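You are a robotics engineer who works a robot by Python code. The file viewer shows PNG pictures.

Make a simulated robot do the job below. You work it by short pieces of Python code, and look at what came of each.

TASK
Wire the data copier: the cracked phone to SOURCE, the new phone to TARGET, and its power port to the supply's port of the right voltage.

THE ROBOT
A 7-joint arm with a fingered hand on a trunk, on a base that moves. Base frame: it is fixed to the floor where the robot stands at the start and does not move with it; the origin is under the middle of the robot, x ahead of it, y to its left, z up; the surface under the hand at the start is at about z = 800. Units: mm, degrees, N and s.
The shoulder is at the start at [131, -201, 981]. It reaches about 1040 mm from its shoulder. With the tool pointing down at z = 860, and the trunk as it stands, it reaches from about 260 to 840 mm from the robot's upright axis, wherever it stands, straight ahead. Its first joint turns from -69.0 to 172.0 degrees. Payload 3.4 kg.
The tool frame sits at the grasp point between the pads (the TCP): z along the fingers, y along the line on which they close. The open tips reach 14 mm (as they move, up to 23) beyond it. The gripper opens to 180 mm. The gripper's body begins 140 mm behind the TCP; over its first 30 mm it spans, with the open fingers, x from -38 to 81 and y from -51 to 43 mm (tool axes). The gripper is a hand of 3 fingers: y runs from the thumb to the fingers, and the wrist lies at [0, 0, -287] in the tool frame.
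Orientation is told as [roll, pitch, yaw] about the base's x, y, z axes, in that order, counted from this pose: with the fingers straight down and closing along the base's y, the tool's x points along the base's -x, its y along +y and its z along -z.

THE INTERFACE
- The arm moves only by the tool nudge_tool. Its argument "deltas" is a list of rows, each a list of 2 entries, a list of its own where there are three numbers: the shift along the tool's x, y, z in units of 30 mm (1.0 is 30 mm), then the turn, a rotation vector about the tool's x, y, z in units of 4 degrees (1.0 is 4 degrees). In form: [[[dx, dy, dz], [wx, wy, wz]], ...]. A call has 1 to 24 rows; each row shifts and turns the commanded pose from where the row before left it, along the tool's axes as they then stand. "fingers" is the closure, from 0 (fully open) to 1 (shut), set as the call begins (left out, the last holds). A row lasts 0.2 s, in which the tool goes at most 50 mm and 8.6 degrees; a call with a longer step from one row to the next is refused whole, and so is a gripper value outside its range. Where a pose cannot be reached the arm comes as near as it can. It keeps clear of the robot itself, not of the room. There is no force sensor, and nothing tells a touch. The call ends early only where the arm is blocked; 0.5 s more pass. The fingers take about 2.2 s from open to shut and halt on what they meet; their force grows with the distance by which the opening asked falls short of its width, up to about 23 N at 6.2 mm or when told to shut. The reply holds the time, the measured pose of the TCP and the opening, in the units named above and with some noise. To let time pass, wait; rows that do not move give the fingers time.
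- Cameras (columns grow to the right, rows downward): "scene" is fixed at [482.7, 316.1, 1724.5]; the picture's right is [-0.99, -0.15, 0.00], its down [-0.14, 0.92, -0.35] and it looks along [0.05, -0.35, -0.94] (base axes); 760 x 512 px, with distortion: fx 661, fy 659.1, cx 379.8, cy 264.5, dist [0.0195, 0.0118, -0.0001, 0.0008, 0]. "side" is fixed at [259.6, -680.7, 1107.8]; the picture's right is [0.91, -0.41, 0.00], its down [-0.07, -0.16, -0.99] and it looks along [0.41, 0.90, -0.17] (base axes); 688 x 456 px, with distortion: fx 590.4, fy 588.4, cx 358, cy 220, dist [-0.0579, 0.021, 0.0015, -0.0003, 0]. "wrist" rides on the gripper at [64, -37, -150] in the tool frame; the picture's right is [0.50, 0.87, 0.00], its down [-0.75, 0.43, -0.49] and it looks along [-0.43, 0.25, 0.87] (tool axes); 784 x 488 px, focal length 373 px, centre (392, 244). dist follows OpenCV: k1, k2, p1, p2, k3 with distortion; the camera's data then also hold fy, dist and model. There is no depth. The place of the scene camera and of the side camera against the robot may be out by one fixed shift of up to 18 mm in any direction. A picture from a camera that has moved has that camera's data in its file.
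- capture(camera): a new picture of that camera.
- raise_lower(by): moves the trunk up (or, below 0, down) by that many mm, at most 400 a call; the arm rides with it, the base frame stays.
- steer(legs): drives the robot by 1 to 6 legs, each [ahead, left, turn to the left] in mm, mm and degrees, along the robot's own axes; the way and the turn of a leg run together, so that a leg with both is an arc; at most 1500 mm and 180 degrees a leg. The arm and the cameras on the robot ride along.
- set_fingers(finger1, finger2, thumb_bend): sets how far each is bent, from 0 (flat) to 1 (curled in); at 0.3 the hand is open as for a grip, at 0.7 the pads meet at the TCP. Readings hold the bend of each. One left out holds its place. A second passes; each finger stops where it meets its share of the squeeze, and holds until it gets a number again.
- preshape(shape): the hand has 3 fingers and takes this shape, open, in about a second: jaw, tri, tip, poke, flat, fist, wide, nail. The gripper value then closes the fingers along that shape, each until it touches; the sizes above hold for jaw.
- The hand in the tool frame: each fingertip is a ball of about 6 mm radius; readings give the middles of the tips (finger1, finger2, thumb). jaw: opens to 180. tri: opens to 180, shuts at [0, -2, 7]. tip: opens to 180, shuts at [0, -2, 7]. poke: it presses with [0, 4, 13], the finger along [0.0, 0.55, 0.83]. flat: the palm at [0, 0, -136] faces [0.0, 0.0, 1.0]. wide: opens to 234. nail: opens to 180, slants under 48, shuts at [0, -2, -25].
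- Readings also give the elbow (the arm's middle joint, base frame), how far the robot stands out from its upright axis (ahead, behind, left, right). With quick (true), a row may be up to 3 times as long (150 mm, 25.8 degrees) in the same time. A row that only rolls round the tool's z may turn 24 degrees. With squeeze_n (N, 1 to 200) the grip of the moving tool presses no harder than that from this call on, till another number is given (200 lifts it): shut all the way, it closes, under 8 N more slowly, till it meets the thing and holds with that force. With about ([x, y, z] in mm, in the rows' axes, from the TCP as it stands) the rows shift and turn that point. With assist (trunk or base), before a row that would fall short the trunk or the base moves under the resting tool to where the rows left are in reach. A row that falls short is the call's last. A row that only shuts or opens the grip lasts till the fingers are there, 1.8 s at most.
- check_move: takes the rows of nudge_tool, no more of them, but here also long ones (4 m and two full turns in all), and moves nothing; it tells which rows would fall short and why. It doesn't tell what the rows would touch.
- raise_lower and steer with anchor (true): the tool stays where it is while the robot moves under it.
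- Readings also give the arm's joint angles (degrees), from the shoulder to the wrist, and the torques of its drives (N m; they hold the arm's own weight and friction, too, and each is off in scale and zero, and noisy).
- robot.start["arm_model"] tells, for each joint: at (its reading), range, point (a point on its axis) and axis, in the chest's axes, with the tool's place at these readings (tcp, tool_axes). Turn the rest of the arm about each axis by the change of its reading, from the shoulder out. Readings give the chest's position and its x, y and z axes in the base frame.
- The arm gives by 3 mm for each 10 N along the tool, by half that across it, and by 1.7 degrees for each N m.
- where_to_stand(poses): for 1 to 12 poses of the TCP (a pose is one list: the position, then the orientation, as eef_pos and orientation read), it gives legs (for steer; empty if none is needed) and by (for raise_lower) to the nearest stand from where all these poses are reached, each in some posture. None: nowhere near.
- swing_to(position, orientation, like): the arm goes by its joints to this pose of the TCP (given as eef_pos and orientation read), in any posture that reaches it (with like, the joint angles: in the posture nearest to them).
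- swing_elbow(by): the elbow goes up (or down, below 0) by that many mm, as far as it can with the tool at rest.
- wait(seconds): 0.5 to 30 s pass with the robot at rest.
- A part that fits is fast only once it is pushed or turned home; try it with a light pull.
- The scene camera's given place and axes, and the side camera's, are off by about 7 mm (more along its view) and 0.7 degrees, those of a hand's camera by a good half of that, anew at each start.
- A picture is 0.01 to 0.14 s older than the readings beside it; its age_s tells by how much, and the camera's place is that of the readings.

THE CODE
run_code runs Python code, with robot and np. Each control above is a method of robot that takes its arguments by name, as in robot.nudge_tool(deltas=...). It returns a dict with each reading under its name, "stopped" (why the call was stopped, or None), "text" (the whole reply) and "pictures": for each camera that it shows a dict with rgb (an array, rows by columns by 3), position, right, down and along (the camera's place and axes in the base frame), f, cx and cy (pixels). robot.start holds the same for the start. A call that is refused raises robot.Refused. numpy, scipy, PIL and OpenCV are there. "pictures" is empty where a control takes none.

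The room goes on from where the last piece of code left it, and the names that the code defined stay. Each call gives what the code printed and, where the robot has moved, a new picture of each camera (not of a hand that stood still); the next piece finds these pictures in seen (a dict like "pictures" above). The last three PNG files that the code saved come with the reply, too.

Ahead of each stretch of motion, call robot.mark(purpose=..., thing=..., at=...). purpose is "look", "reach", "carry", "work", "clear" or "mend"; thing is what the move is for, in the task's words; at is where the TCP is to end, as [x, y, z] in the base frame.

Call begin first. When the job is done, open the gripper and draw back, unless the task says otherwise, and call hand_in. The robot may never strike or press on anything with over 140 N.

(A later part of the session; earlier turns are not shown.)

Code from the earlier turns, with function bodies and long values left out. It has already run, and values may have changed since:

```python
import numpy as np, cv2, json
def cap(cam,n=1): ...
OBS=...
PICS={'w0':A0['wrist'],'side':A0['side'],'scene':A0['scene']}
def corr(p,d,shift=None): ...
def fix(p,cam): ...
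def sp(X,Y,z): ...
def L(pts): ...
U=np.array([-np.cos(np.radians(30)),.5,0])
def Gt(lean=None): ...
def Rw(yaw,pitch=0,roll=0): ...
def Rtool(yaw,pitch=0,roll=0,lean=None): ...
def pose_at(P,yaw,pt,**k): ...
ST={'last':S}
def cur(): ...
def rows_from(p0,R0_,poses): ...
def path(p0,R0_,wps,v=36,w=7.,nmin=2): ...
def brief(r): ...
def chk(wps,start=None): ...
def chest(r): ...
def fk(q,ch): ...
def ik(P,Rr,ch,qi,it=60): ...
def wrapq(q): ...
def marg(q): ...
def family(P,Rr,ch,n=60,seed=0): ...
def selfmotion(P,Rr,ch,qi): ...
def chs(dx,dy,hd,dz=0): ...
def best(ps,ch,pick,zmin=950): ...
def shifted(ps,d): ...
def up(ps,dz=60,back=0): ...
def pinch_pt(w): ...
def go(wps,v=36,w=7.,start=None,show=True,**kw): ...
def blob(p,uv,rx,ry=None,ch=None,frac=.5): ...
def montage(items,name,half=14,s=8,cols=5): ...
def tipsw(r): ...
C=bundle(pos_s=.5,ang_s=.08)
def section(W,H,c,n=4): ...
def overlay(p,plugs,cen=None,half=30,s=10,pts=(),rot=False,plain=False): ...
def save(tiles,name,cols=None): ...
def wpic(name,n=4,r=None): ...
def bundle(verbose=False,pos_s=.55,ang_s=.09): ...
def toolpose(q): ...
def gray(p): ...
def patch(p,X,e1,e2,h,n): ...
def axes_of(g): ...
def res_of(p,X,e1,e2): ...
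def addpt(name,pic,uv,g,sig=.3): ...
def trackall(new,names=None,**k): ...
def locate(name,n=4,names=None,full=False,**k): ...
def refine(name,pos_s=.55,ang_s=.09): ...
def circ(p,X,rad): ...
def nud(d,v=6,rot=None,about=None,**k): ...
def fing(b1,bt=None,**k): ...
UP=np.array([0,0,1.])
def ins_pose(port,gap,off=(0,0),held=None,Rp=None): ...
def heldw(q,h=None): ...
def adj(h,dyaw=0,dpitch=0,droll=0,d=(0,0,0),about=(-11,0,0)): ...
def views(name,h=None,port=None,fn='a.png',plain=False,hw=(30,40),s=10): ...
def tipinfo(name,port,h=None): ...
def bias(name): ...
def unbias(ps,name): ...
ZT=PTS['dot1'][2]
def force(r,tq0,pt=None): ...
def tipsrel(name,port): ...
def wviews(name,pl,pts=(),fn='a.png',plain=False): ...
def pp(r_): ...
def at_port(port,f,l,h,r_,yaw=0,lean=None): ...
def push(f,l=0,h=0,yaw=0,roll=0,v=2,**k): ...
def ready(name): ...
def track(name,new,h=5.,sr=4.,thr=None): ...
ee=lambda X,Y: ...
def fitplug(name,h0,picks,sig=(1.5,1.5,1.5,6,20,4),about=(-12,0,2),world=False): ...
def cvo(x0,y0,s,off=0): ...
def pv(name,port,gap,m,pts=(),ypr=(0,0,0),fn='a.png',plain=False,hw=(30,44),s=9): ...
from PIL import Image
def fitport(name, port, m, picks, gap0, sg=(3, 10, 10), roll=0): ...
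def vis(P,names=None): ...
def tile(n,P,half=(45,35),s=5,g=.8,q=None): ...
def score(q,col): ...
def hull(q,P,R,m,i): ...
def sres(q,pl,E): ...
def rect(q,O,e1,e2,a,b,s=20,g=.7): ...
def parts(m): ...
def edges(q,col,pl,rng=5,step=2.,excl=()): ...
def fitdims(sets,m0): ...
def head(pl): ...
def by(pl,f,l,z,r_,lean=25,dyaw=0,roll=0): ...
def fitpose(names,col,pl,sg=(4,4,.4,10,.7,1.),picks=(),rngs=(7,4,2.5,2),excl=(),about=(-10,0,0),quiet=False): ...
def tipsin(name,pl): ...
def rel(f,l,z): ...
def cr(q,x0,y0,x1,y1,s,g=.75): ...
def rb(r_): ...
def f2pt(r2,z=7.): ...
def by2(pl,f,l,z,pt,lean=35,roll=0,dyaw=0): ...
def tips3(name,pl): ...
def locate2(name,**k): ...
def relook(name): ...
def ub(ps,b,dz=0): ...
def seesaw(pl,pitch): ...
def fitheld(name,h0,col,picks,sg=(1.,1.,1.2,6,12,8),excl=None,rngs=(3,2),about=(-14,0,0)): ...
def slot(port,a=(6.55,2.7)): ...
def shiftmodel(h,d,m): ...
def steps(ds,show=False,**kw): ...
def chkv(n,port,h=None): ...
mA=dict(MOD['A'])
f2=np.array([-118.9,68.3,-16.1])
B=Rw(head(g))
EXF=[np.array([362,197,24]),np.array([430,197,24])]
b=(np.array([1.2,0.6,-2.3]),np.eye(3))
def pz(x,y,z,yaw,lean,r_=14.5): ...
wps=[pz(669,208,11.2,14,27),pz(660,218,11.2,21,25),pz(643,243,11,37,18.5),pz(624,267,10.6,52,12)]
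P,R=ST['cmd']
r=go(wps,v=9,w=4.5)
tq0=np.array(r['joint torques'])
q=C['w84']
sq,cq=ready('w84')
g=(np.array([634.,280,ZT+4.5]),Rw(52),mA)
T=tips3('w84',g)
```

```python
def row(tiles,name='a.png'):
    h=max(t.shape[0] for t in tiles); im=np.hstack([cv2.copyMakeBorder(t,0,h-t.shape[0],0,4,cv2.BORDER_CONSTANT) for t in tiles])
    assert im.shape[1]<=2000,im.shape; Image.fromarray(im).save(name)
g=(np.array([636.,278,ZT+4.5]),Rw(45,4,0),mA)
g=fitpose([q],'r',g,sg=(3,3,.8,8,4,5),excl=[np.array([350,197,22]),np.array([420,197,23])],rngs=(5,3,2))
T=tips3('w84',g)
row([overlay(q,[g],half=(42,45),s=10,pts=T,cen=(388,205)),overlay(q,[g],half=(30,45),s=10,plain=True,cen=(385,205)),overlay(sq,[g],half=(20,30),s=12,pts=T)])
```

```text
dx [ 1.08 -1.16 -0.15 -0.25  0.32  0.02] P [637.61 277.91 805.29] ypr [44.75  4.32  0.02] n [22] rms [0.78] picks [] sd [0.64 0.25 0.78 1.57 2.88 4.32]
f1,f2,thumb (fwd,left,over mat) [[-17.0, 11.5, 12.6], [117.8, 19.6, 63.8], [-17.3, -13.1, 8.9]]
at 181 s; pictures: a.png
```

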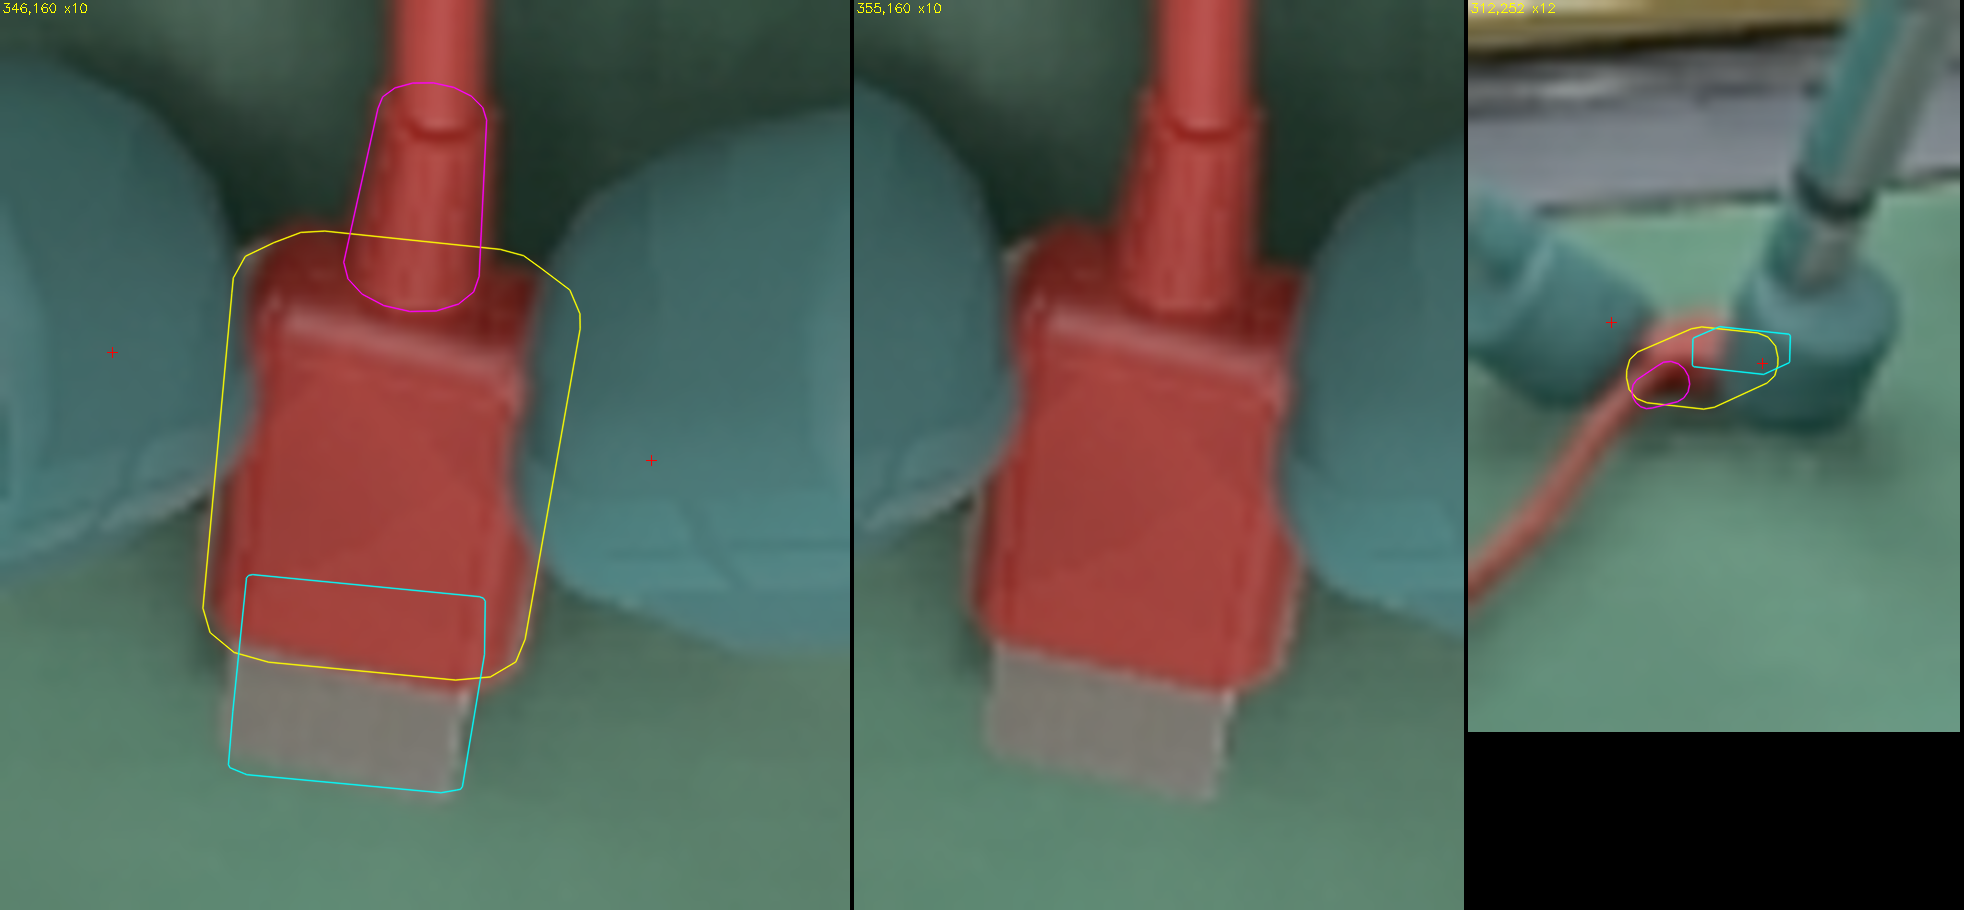

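```python
r=robot.set_fingers(finger1=0.642,thumb_bend=0.642,finger2=0.666); ST['last']=r; brief(r)
locate2('w85'); q=C['w85']; sq,cq=ready('w85')
g=(np.r_[g[0][:2],ZT+4],Rw(head(g)),mA)
g=fitpose([q],'r',g,sg=(3,3,.3,8,1,5),excl=[np.array([345,197,20]),np.array([393,245,22])],rngs=(5,3,2))
T=tips3('w85',g)
row([overlay(q,[g],half=(55,55),s=8,pts=T,cen=(392,215)),overlay(sq,[g],half=(30,30),s=12,pts=T)])
```

```text
{'stopped': None, 'clock': 182.4, 'eef_pos': [628.2, 273.0, 820.3], 'orientation': [6.1, -10.5, 21.2], 'bend': [0.64, 0.44, 0.64], 'fingertips': [[17.4, 9.7, 7.0], [-55.7, 30.9, 14.8], [-0.7, -19.9, 7.9]], 'joint angles': [117.7, 14.9, -79.1, 46.9, -90.7, 91.1, 100.6], 'joint torques': [29.03, 0.61, 7.39, -0.14, 0.7, -0.09, -0.06], 'elbow': [307.1, 15.8, 1028.1]}
w85 [('ptgt', 0.98, [-1.1, 0.4]), ('cDA', 1.0, [0.8, 0.6])]
cost 39.9 n 2
w85 tool [623.43 273.68 822.1 ] minus cmd [-5.21  1.67  4.26] [-0.07 -0.12 -0.17]
dx [-0. -0. -0. -0.  0.  0.] P [637.61 277.91 805.  ] ypr [44.75  0.    0.  ] n [1] rms [0.0] picks [] sd [2.94 1.49 0.3  7.56 1.   5.  ]
f1,f2,thumb (fwd,left,over mat) [[-23.6, 22.9, 12.1], [52.0, 14.0, 19.9], [-18.3, -11.4, 11.5]]
at 182 s; pictures: scene, wrist, side, a.png
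```

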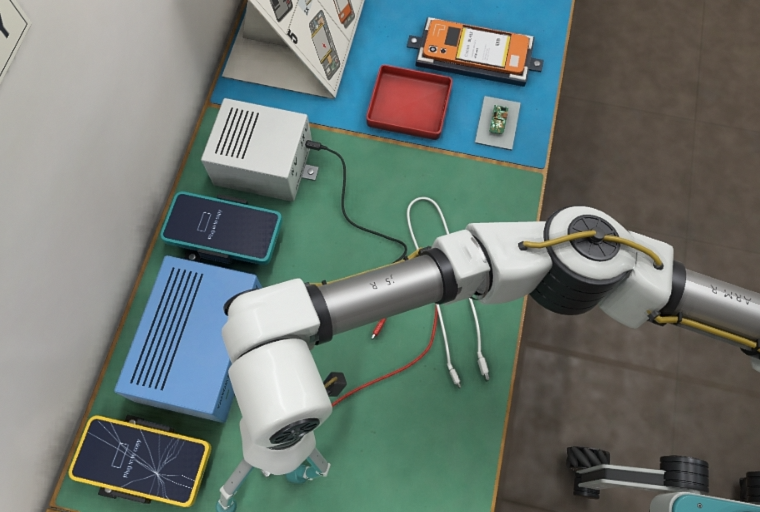

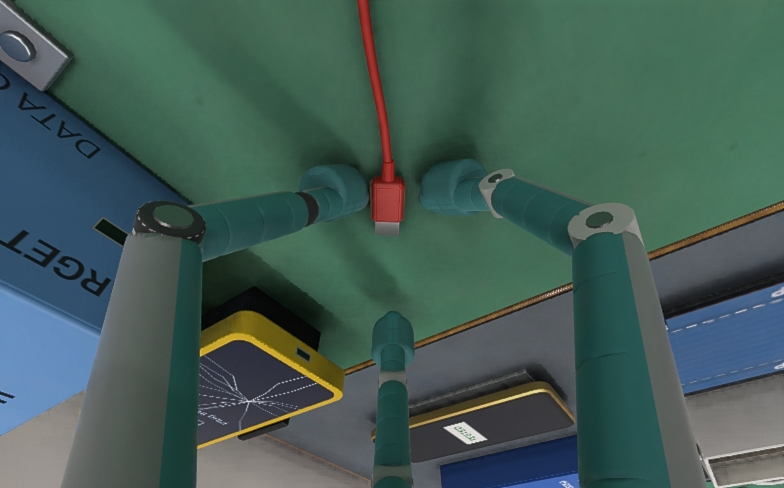

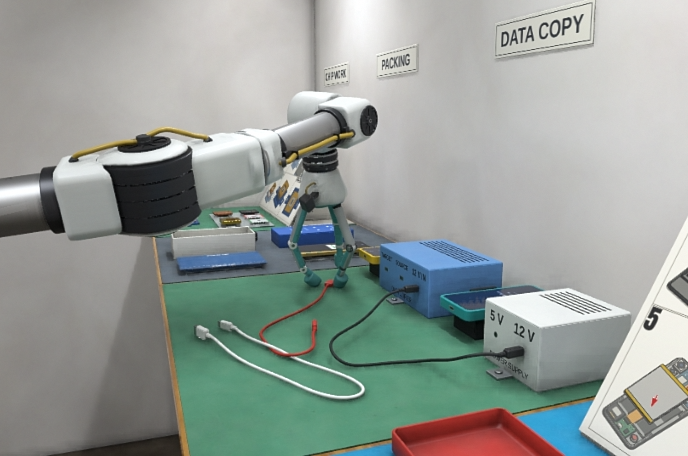

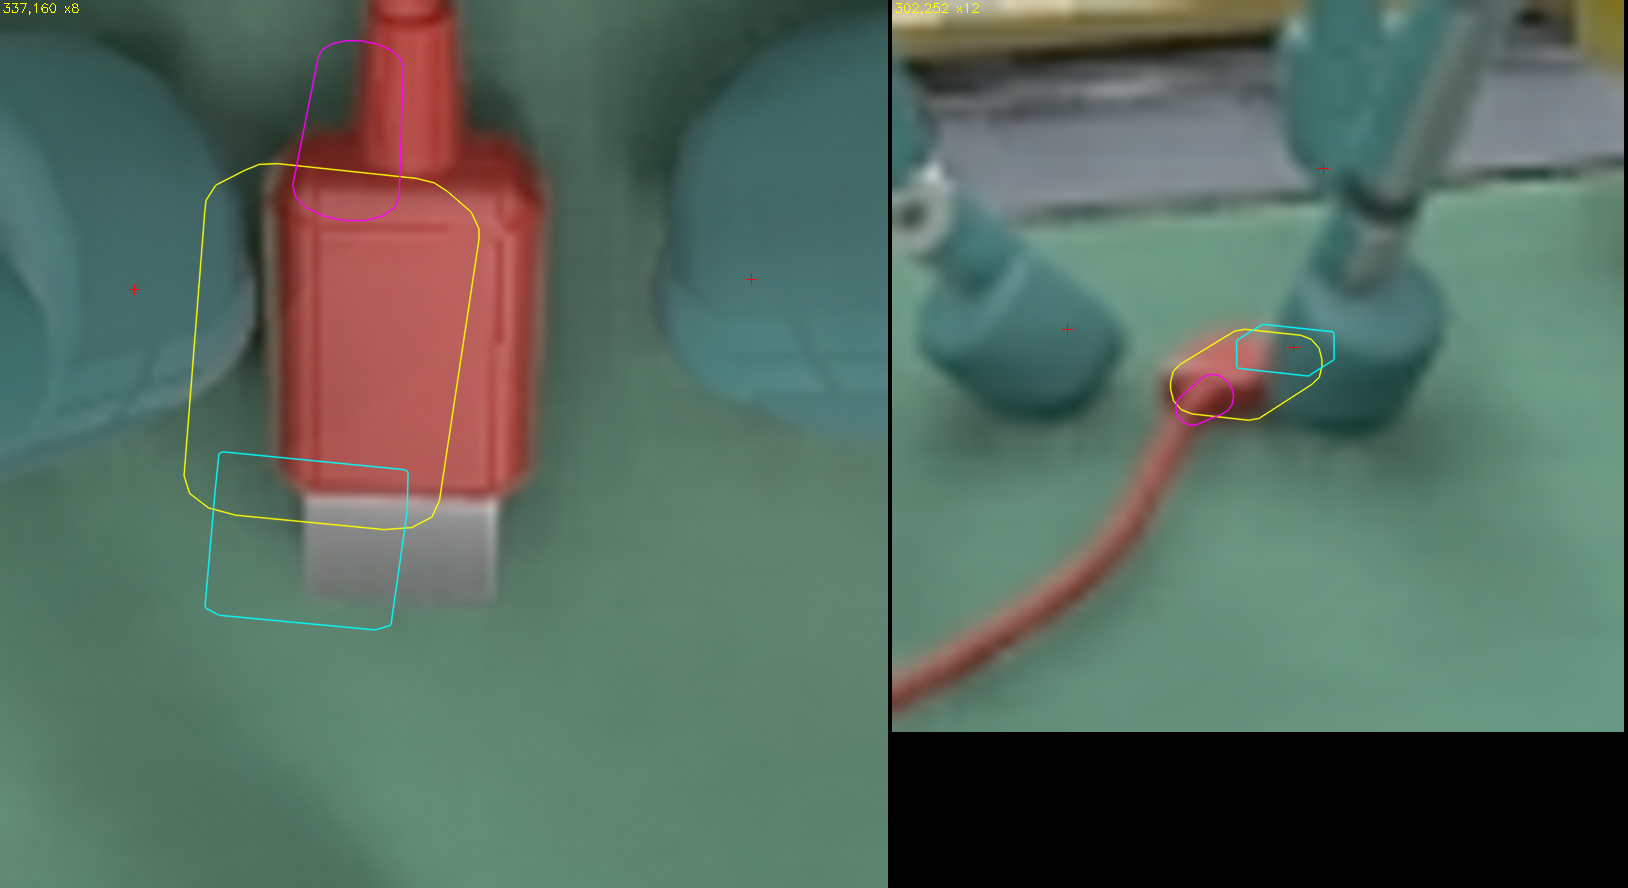

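```python
for k in OBS: OBS[k].pop('w85',None)
C['w85']=dict(C['w84'],rgb=C['w85']['rgb']); q=C['w85']
g=(np.array([634.5,278.5,ZT+4]),Rw(51),mA)
g=fitpose([q],'r',g,sg=(3,3,.2,8,.5,2),excl=[np.array([345,197,22])],rngs=(6,4,3,2))
T=tips3('w85',g)
row([overlay(q,[g],half=(55,55),s=8,pts=T,cen=(392,215)),overlay(sq,[g],half=(30,30),s=12,pts=T)])
```

```text
dx [-0.98 -0.09 -0.16 -0.02  0.03  0.  ] P [633.96 277.68 804.83] ypr [50.98  0.03  0.  ] n [49] rms [0.5] picks [] sd [0.32 0.12 0.28 0.75 0.5  1.9 ]
f1,f2,thumb (fwd,left,over mat) [[-17.7, 19.3, 10.4], [56.4, 2.2, 18.3], [-16.2, -15.3, 9.8]]
at 182 s; pictures: a.png
```

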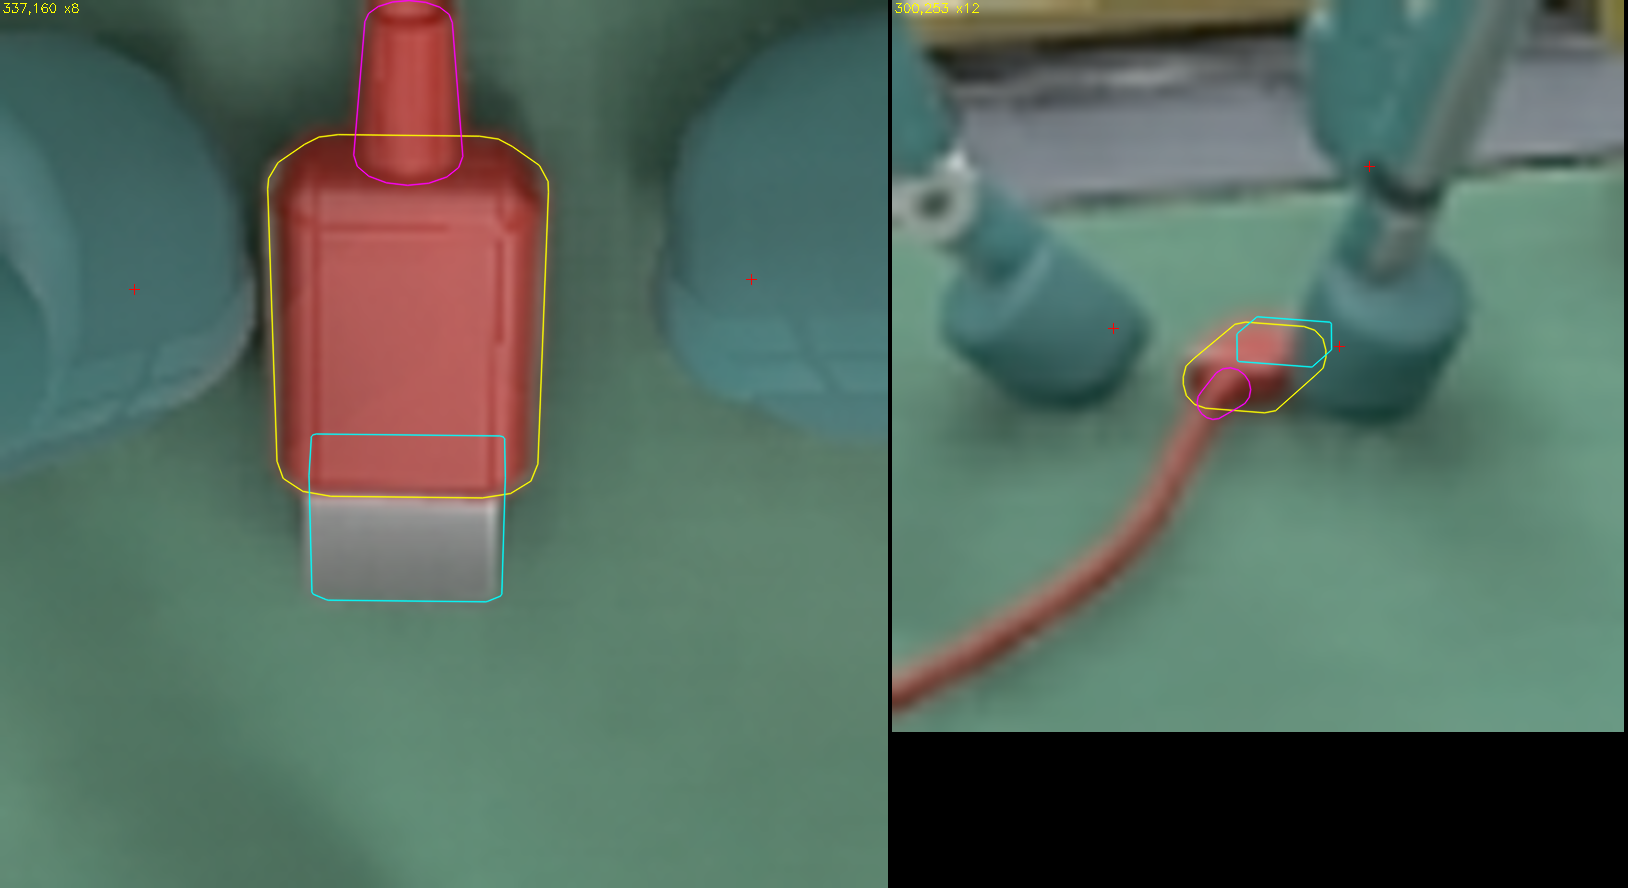

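```python
b=bias('w84'); B=Rw(head(g)); F2=f2pt(15,7.3)
a=ub(by2(g,5.0,0,14.6,F2,lean=9.8),(b[0],np.eye(3)))
robot.mark(purpose='work',thing='red data cable, big plug: tip its rear up for the grip',at=a[0].tolist())
r=go([a],v=1.3,w=1.); tq0=np.array(r['joint torques'])
locate2('w86'); q=C['w86']; sq,cq=ready('w86')
EX2=[np.array([393,243,24])]
g1=fitpose([q],'r',g,sg=(3,3,.2,8,.5,2),excl=EX2,rngs=(6,4,3,2))
T=tips3('w86',g1)
row([overlay(q,[g1],half=(55,55),s=8,pts=T,cen=(392,215)),overlay(sq,[g1],half=(30,30),s=12,pts=T)])
```

```text
rows 5 err [ 0.31 -0.82  3.44] [ 0.35  0.1  -0.16]
{'stopped': None, 'clock': 183.8, 'eef_pos': [629.5, 268.1, 821.1], 'orientation': [5.3, -8.5, 20.4], 'bend': [0.64, 0.66, 0.64], 'fingertips': [[17.4, 9.7, 7.0], [-14.6, 7.8, 8.0], [-0.7, -19.9, 7.9]], 'joint angles': [118.4, 13.0, -79.8, 43.2, -90.8, 93.0, 100.0], 'joint torques': [29.49, -0.54, 7.26, -0.29, 0.8, 0.04, -0.08], 'elbow': [308.7, 28.0, 1028.7]}
w86 [('cDA', 0.99, [0.4, 0.3])]
cost 0.3 n 1
w86 tool [628.24 268.35 820.28] minus cmd [-0.95 -0.57  2.63] [ 0.31  0.08 -0.23]
dx [-0.39 -0.4  -0.12 -0.08  0.   -0.02] P [634.03 277.12 804.72] ypr [50.9   0.03 -0.02] n [48] rms [0.44] picks [] sd [0.31 0.12 0.25 0.76 0.5  1.93]
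f1,f2,thumb (fwd,left,over mat) [[-19.3, 16.1, 10.7], [7.2, -1.6, 14.3], [-18.3, -18.6, 9.8]]
at 184 s; pictures: scene, wrist, side, a.png
```

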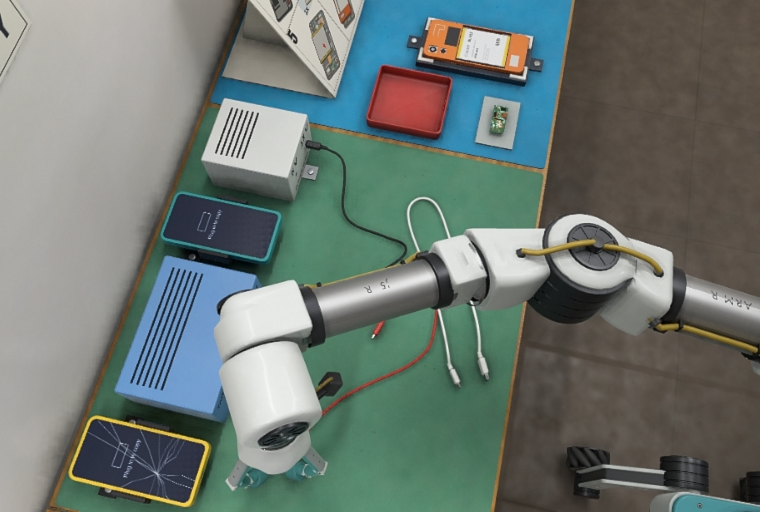

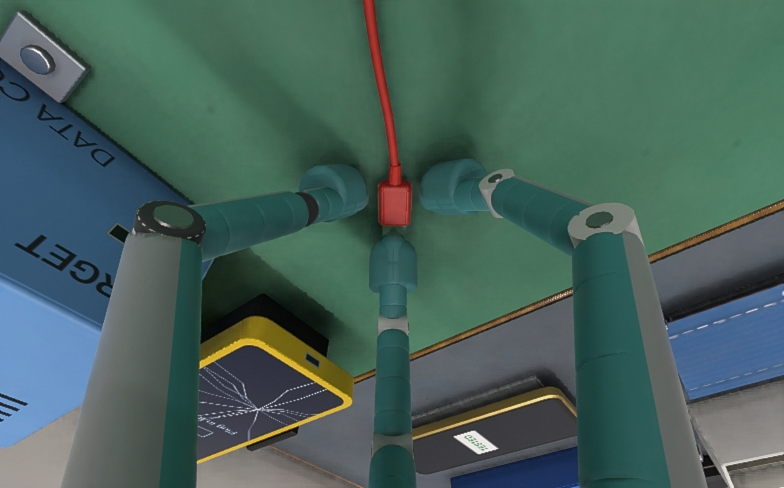

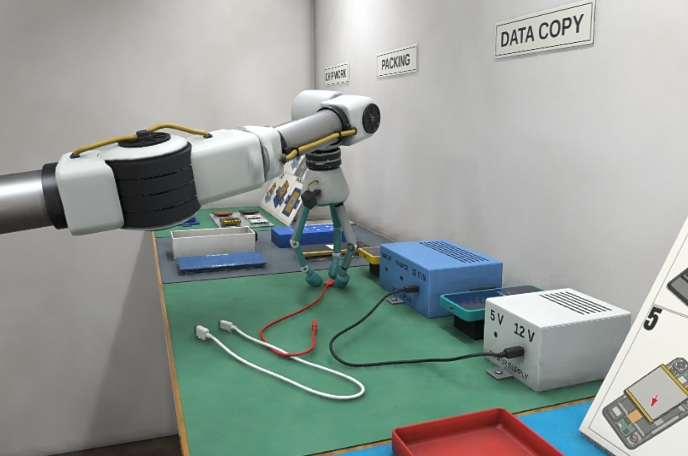

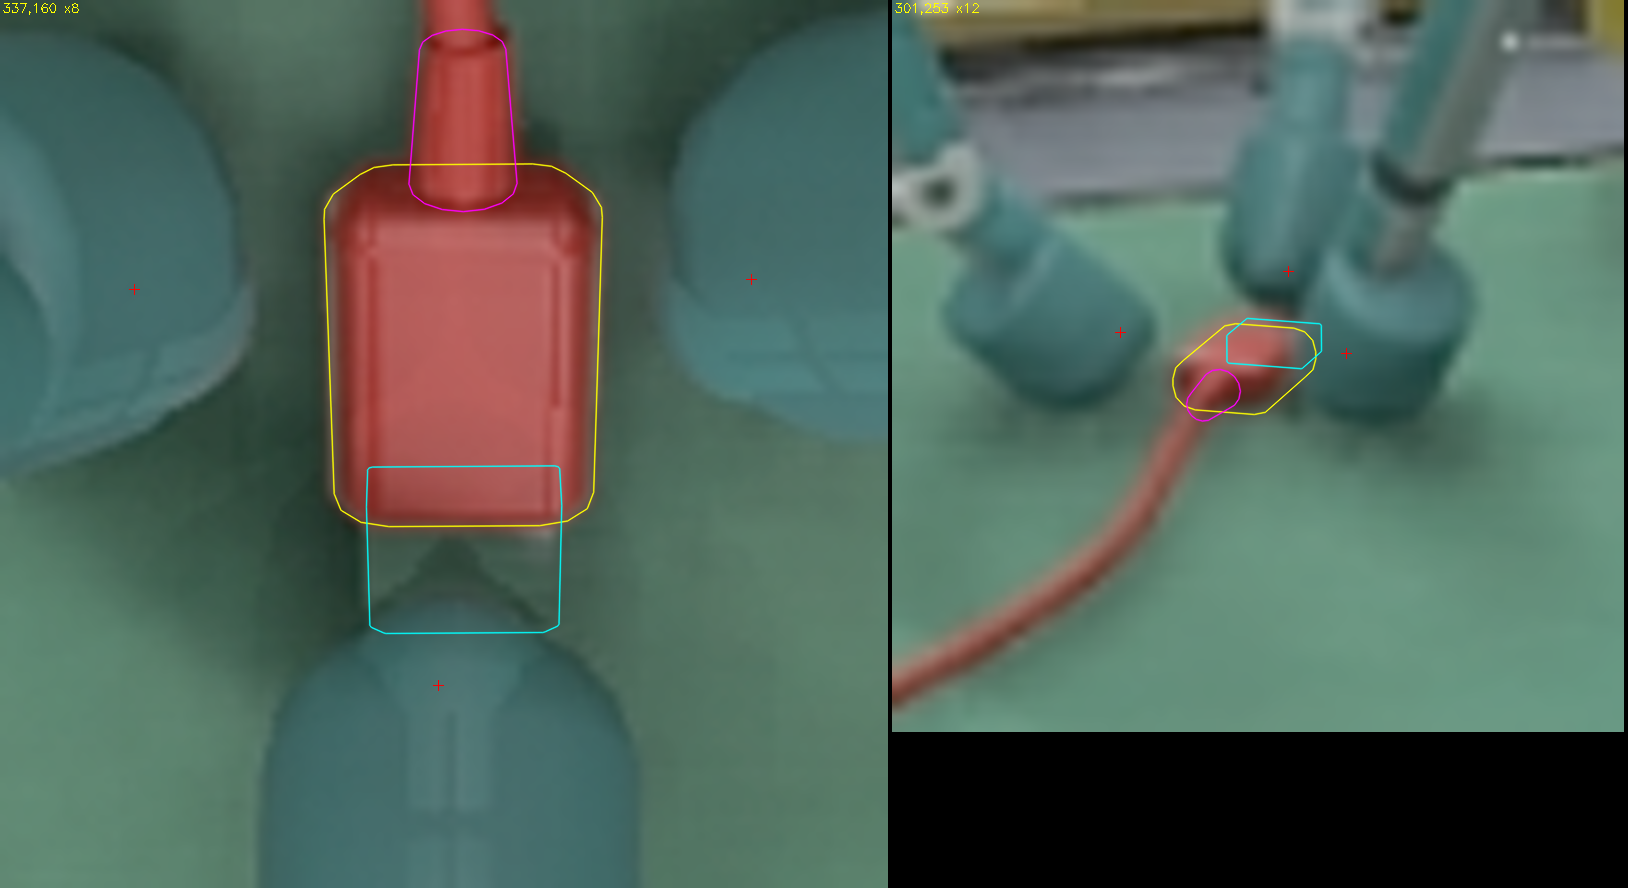

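```python
g=g1
r=nud(B@[-0.6,0.4,-2.6],v=1.6,show=False); print(force(r,tq0),r['fingertips'])
locate2('w87'); q=C['w87']; sq,cq=ready('w87')
g1=seesaw(g,9)
T=tips3('w87',g1); print(((T-g1[0])@g1[1]).round(1))
row([overlay(q,[g1],half=(55,55),s=8,pts=T,cen=(392,215)),overlay(sq,[g1],half=(30,30),s=12,pts=T)])
```

```text
rows 3 err [0.1  0.39 2.24] [ 0.38  0.01 -0.16]
[ 0.16 -0.67 -2.6 ] [[17.4, 9.7, 7.0], [-13.0, 7.8, 6.4], [-0.7, -19.9, 7.9]]
w87 [('cDA', 0.99, [0.4, 0.1])]
cost 0.2 n 1
w87 tool [627.79 268.3  817.18] minus cmd [-0.72 -0.41  2.12] [ 0.36  0.02 -0.27]
f1,f2,thumb (fwd,left,over mat) [[-20.2, 16.5, 7.6], [4.6, -0.5, 12.5], [-19.3, -18.2, 6.7]]
[[-20.5  16.5   0.4]
 [  3.2  -0.5   9.2]
 [-19.5 -18.2  -0.3]]
at 185 s; pictures: scene, wrist, side, a.png
```

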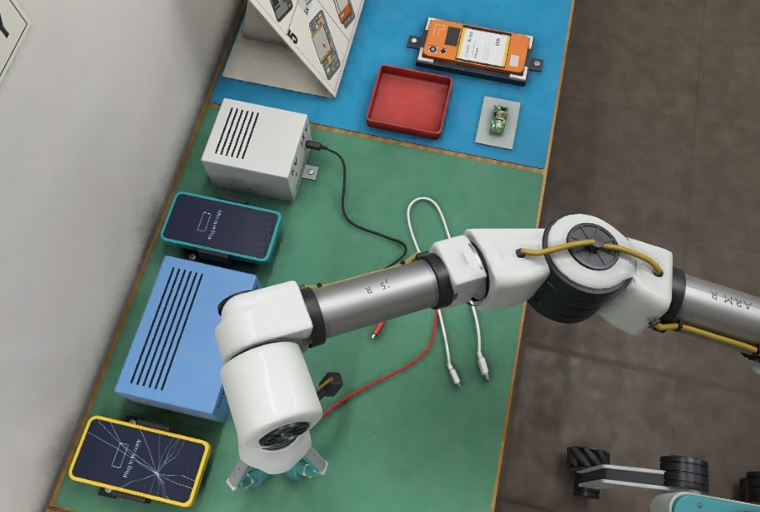

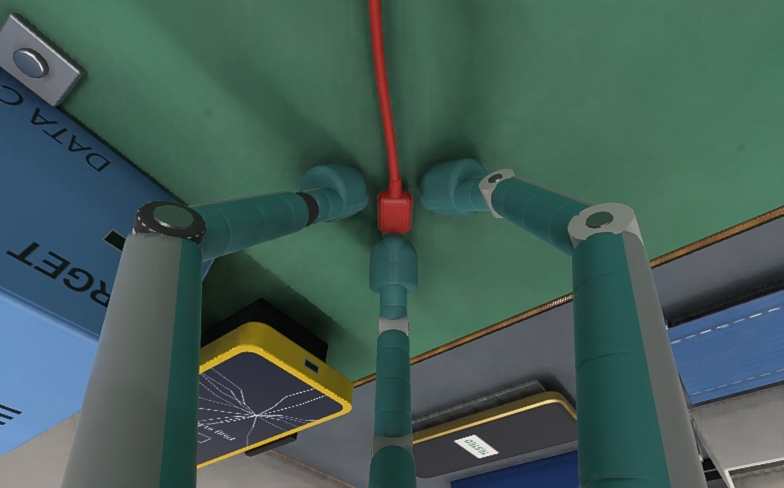

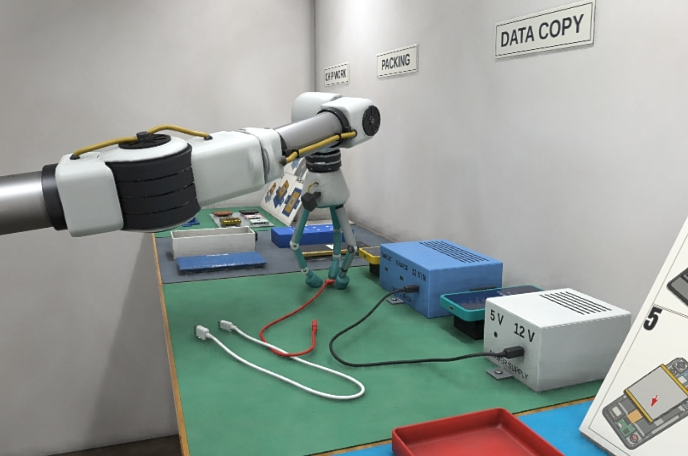

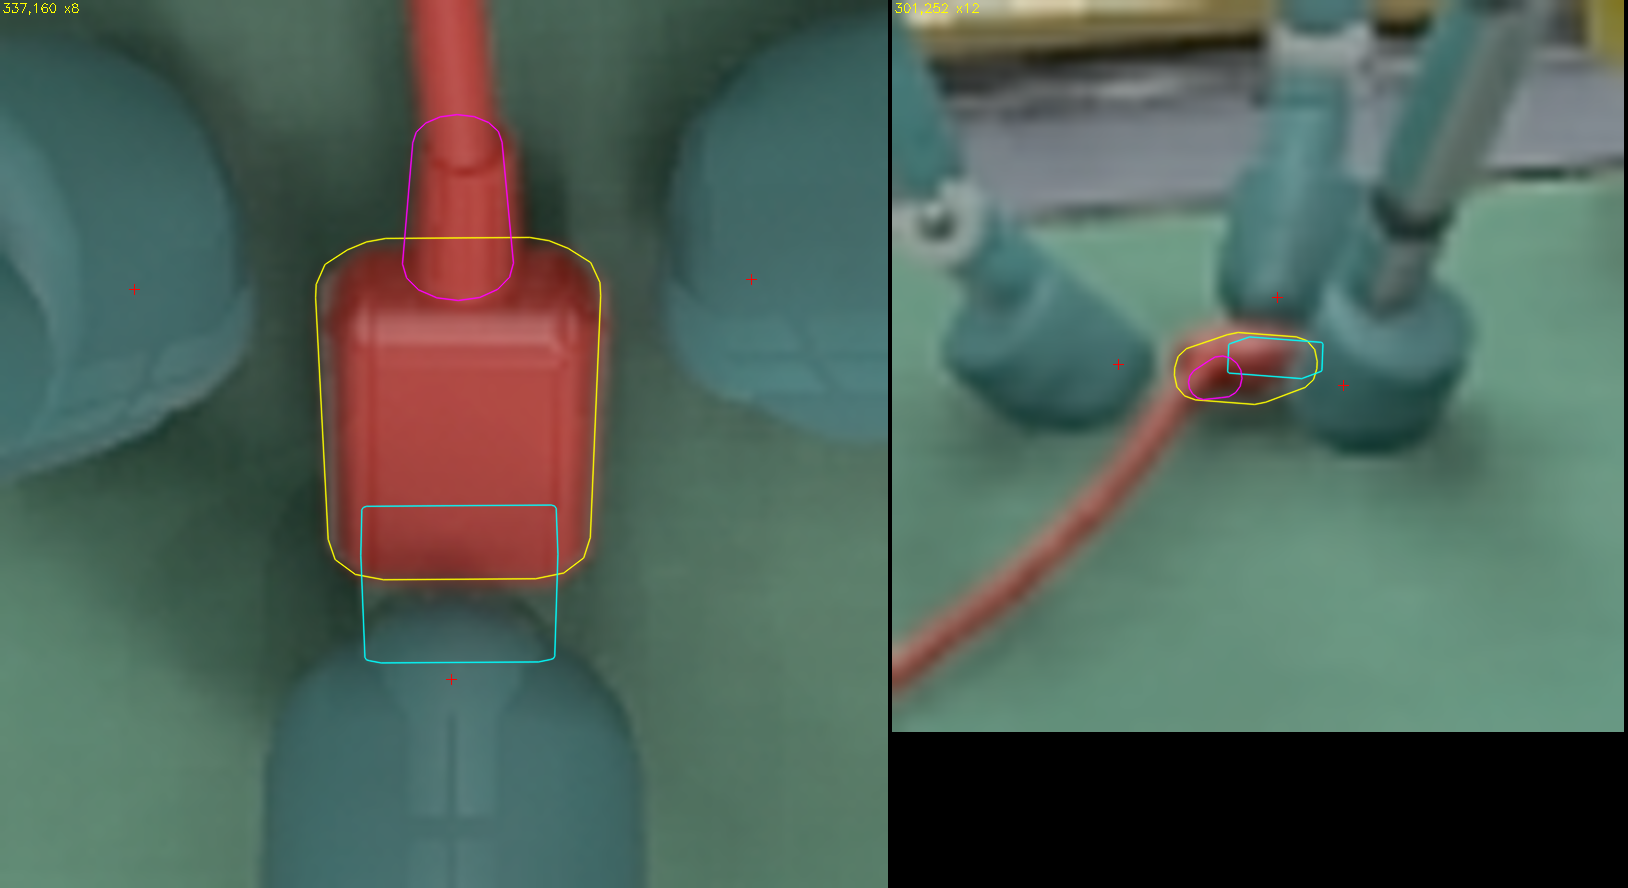

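```python
robot.mark(purpose='reach',thing='red data cable, big plug',at=ST['cmd'][0].tolist())
r=fing(0.70,0.672); print(force(r,tq0))
locate2('w88'); q=C['w88']; sq,cq=ready('w88')
g1=fitpose([q],'r',seesaw(g,11.5),sg=(2,2,.4,6,1.5,3),excl=EX2+EXF,rngs=(4,3,2))
T=tips3('w88',g1); print(((T-g1[0])@g1[1]).round(1))
row([overlay(q,[g1],half=(50,50),s=9,pts=T,cen=(394,212)),overlay(q,[g1],half=(25,50),s=9,plain=True,cen=(394,212)),overlay(sq,[g1],half=(24,30),s=12,pts=T)])
```

```text
bend [0.67, 0.66, 0.66] tips [[9.4, 8.7, 10.9], [-0.4, -14.9, 6.8]] centres 25.88 tq [26.61, -0.23, 6.06, -0.25, 0.03, -0.45, 0.01] None
[ 2.58  0.44 -4.71]
w88 [('ptgt', 0.98, [-1.1, 0.4]), ('cDA', 0.99, [0.7, 0.4])]
cost 36.8 n 2
w88 tool [623.79 269.19 820.56] minus cmd [-4.71  0.48  5.5 ] [ 0.4   0.19 -0.13]
dx [1.97 1.88 0.04 1.97 0.07 0.38] P [634.04 280.67 804.94] ypr [52.94 11.57  0.39] n [19] rms [0.55] picks [] sd [0.57 0.18 0.4  1.12 1.5  3.  ]
f1,f2,thumb (fwd,left,over mat) [[-16.7, 13.6, 8.3], [0.2, 0.4, 15.3], [-21.6, -11.6, 11.5]]
[[-17.3  13.6   0.8]
 [ -2.1   0.5  11.2]
 [-22.7 -11.5   3.2]]
at 187 s; pictures: scene, wrist, side, a.png
```

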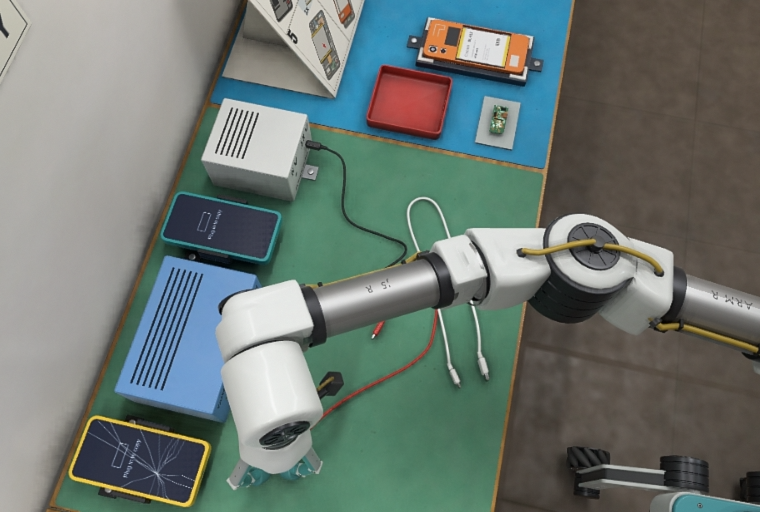

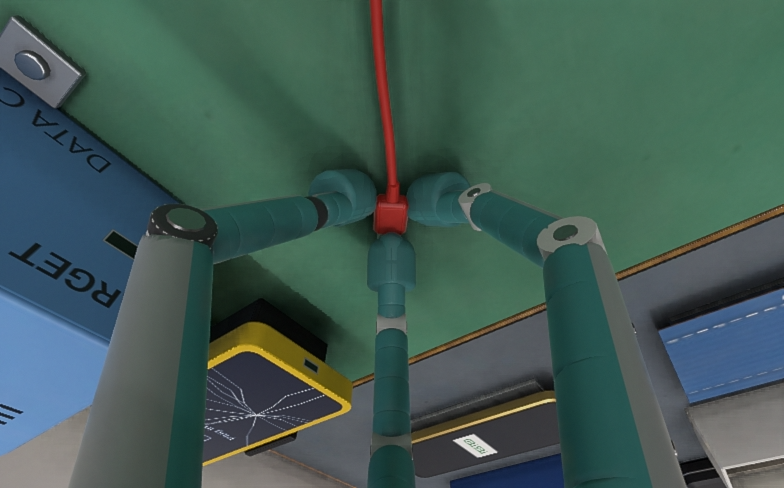

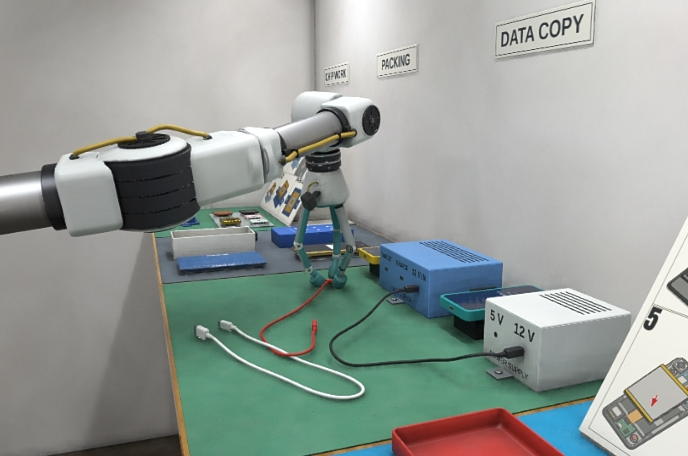

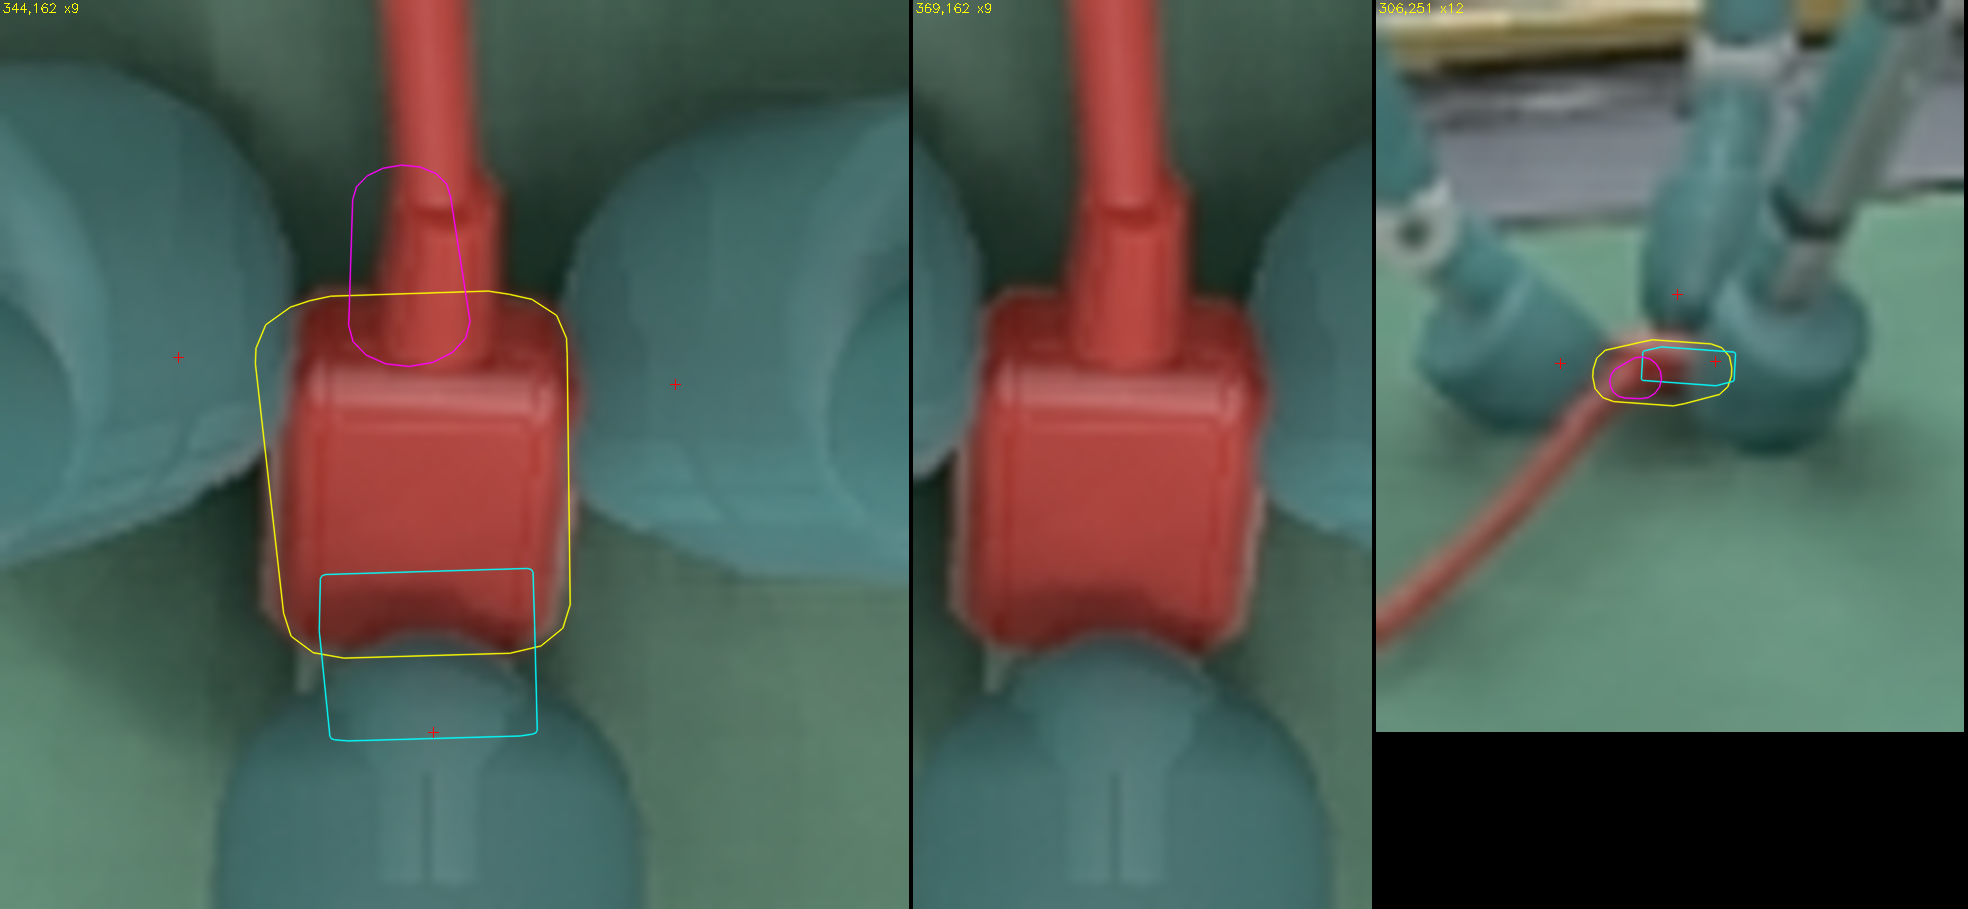

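```python
for k in OBS: OBS[k].pop('w88',None)
C['w88']=dict(C['w87'],rgb=C['w88']['rgb'])
robot.mark(purpose='carry',thing='red data cable, big plug to TARGET',at=at_port('ptgt',-30,0,0,14,lean=14)[0].tolist())
r=nud(UP*22,v=7,show=False)
r=robot.set_fingers(finger2=0.0); ST['last']=r; print(r['bend'],r['fingertips'])
wA=cap('wrist',1)
r=robot.set_fingers(finger2=0.0); ST['last']=r; brief(r)
locate2('w89',names=['cDA','c_screw','pyel']); q=C['w89']; sq,cq=ready('w89')
row([cr(wA,355,160,435,265,8),cr(q,355,160,435,265,8),tile('w89',ST['cmd'][0]-UP*8,half=(25,30),s=12,q=sq)])
```

```text
rows 6 err [-0.3  -2.11 -0.46] [ 0.38  0.01 -0.26]
[0.7, 0.31, 0.65] [[0.3, 10.1, 8.2], [-80.9, 47.6, 5.3], [0.1, -14.7, 5.6]]
{'stopped': None, 'clock': 190.7, 'eef_pos': [629.0, 267.9, 837.9], 'orientation': [5.3, -8.6, 20.3], 'bend': [0.7, 0.06, 0.65], 'fingertips': [[-0.7, 7.9, 7.8], [-113.5, 65.9, -10.9], [0.2, -16.8, 6.9]], 'joint angles': [119.7, 12.5, -79.5, 41.9, -90.4, 94.3, 99.5], 'joint torques': [29.49, 0.03, 6.95, -0.21, 0.67, -0.07, -0.04], 'elbow': [308.0, 33.1, 1041.5]}
Traceback (most recent call last):
  File "code104", line 3, in locate2
    cap('wrist',1); return locate(name,**k)
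                           ~~~~~~^^^^^^^^^^
  File "code24", line 3, in locate
    wpic(name,n); C[name]=fix(PICS[name],'wrist'); trackall(name,names,**k); return refine(name)
                                                   ~~~~~~~~^^^^^^^^^^^^^^^^
  File "code23", line 94, in trackall
    t=track(n,new,**k)
  File "code55", line 3, in track
    g=PLANE[name]; e1,e2=axes_of(g); X=PTS[name]; q=C[new]; st=.2; thr=thr or (.7 if g=='mat' else .85)
      ~~~~~^^^^^^
KeyError: 'c_screw'
at 191 s; pictures: scene, wrist, side
```

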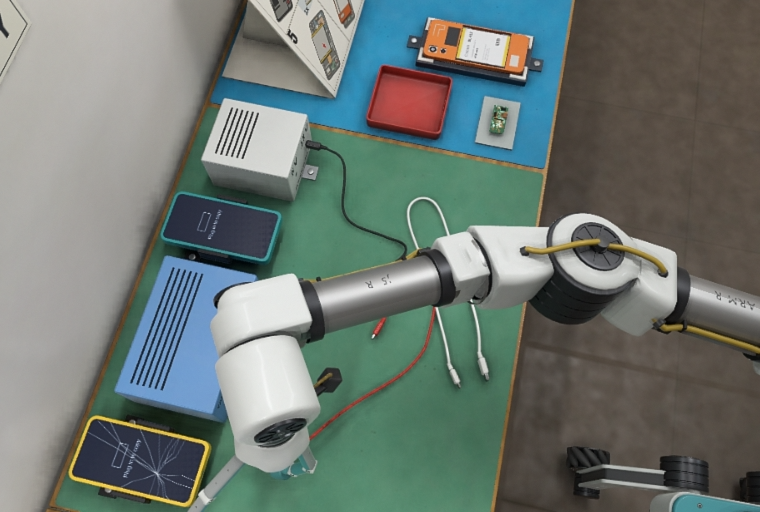

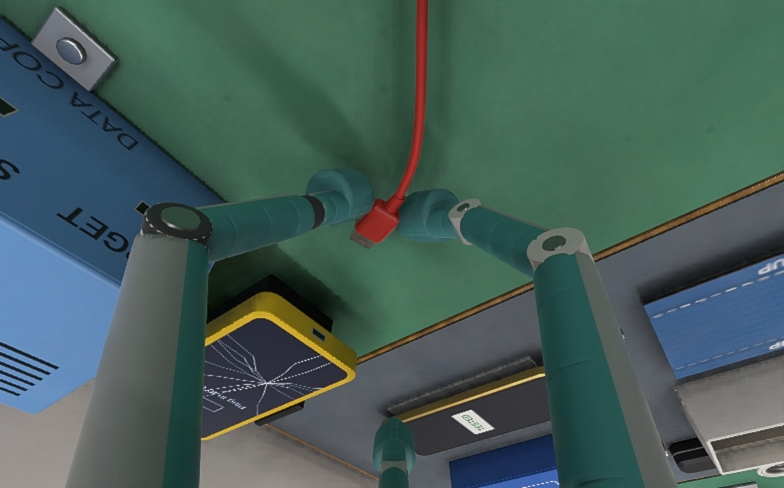

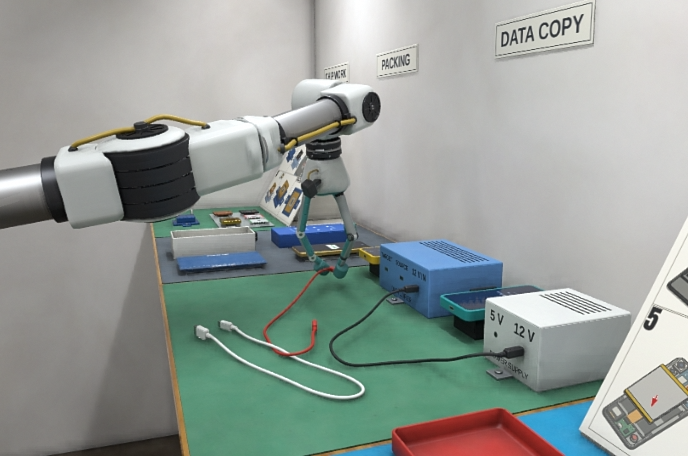

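```python
for k in OBS: OBS[k].pop('w89',None)
C.pop('w89',None)
locate('w89',names=['cDA','cER','cCO','psrc']); q=C['w89']; sq,cq=ready('w89')
row([cr(wA,340,160,435,265,7),cr(q,340,160,435,265,7),tile('w89',ST['cmd'][0]-UP*8,half=(25,30),s=12,q=sq)])
```

```text
w89 [('cDA', 0.99, [0.2, 0.2]), ('cCO', 0.92, [-1.1, 0.8])]
cost 27.2 n 2
w89 tool [628.53 268.21 836.89] minus cmd [ 0.03 -0.5  -0.17] [ 0.4   0.1  -0.25]
at 191 s; pictures: a.png
```

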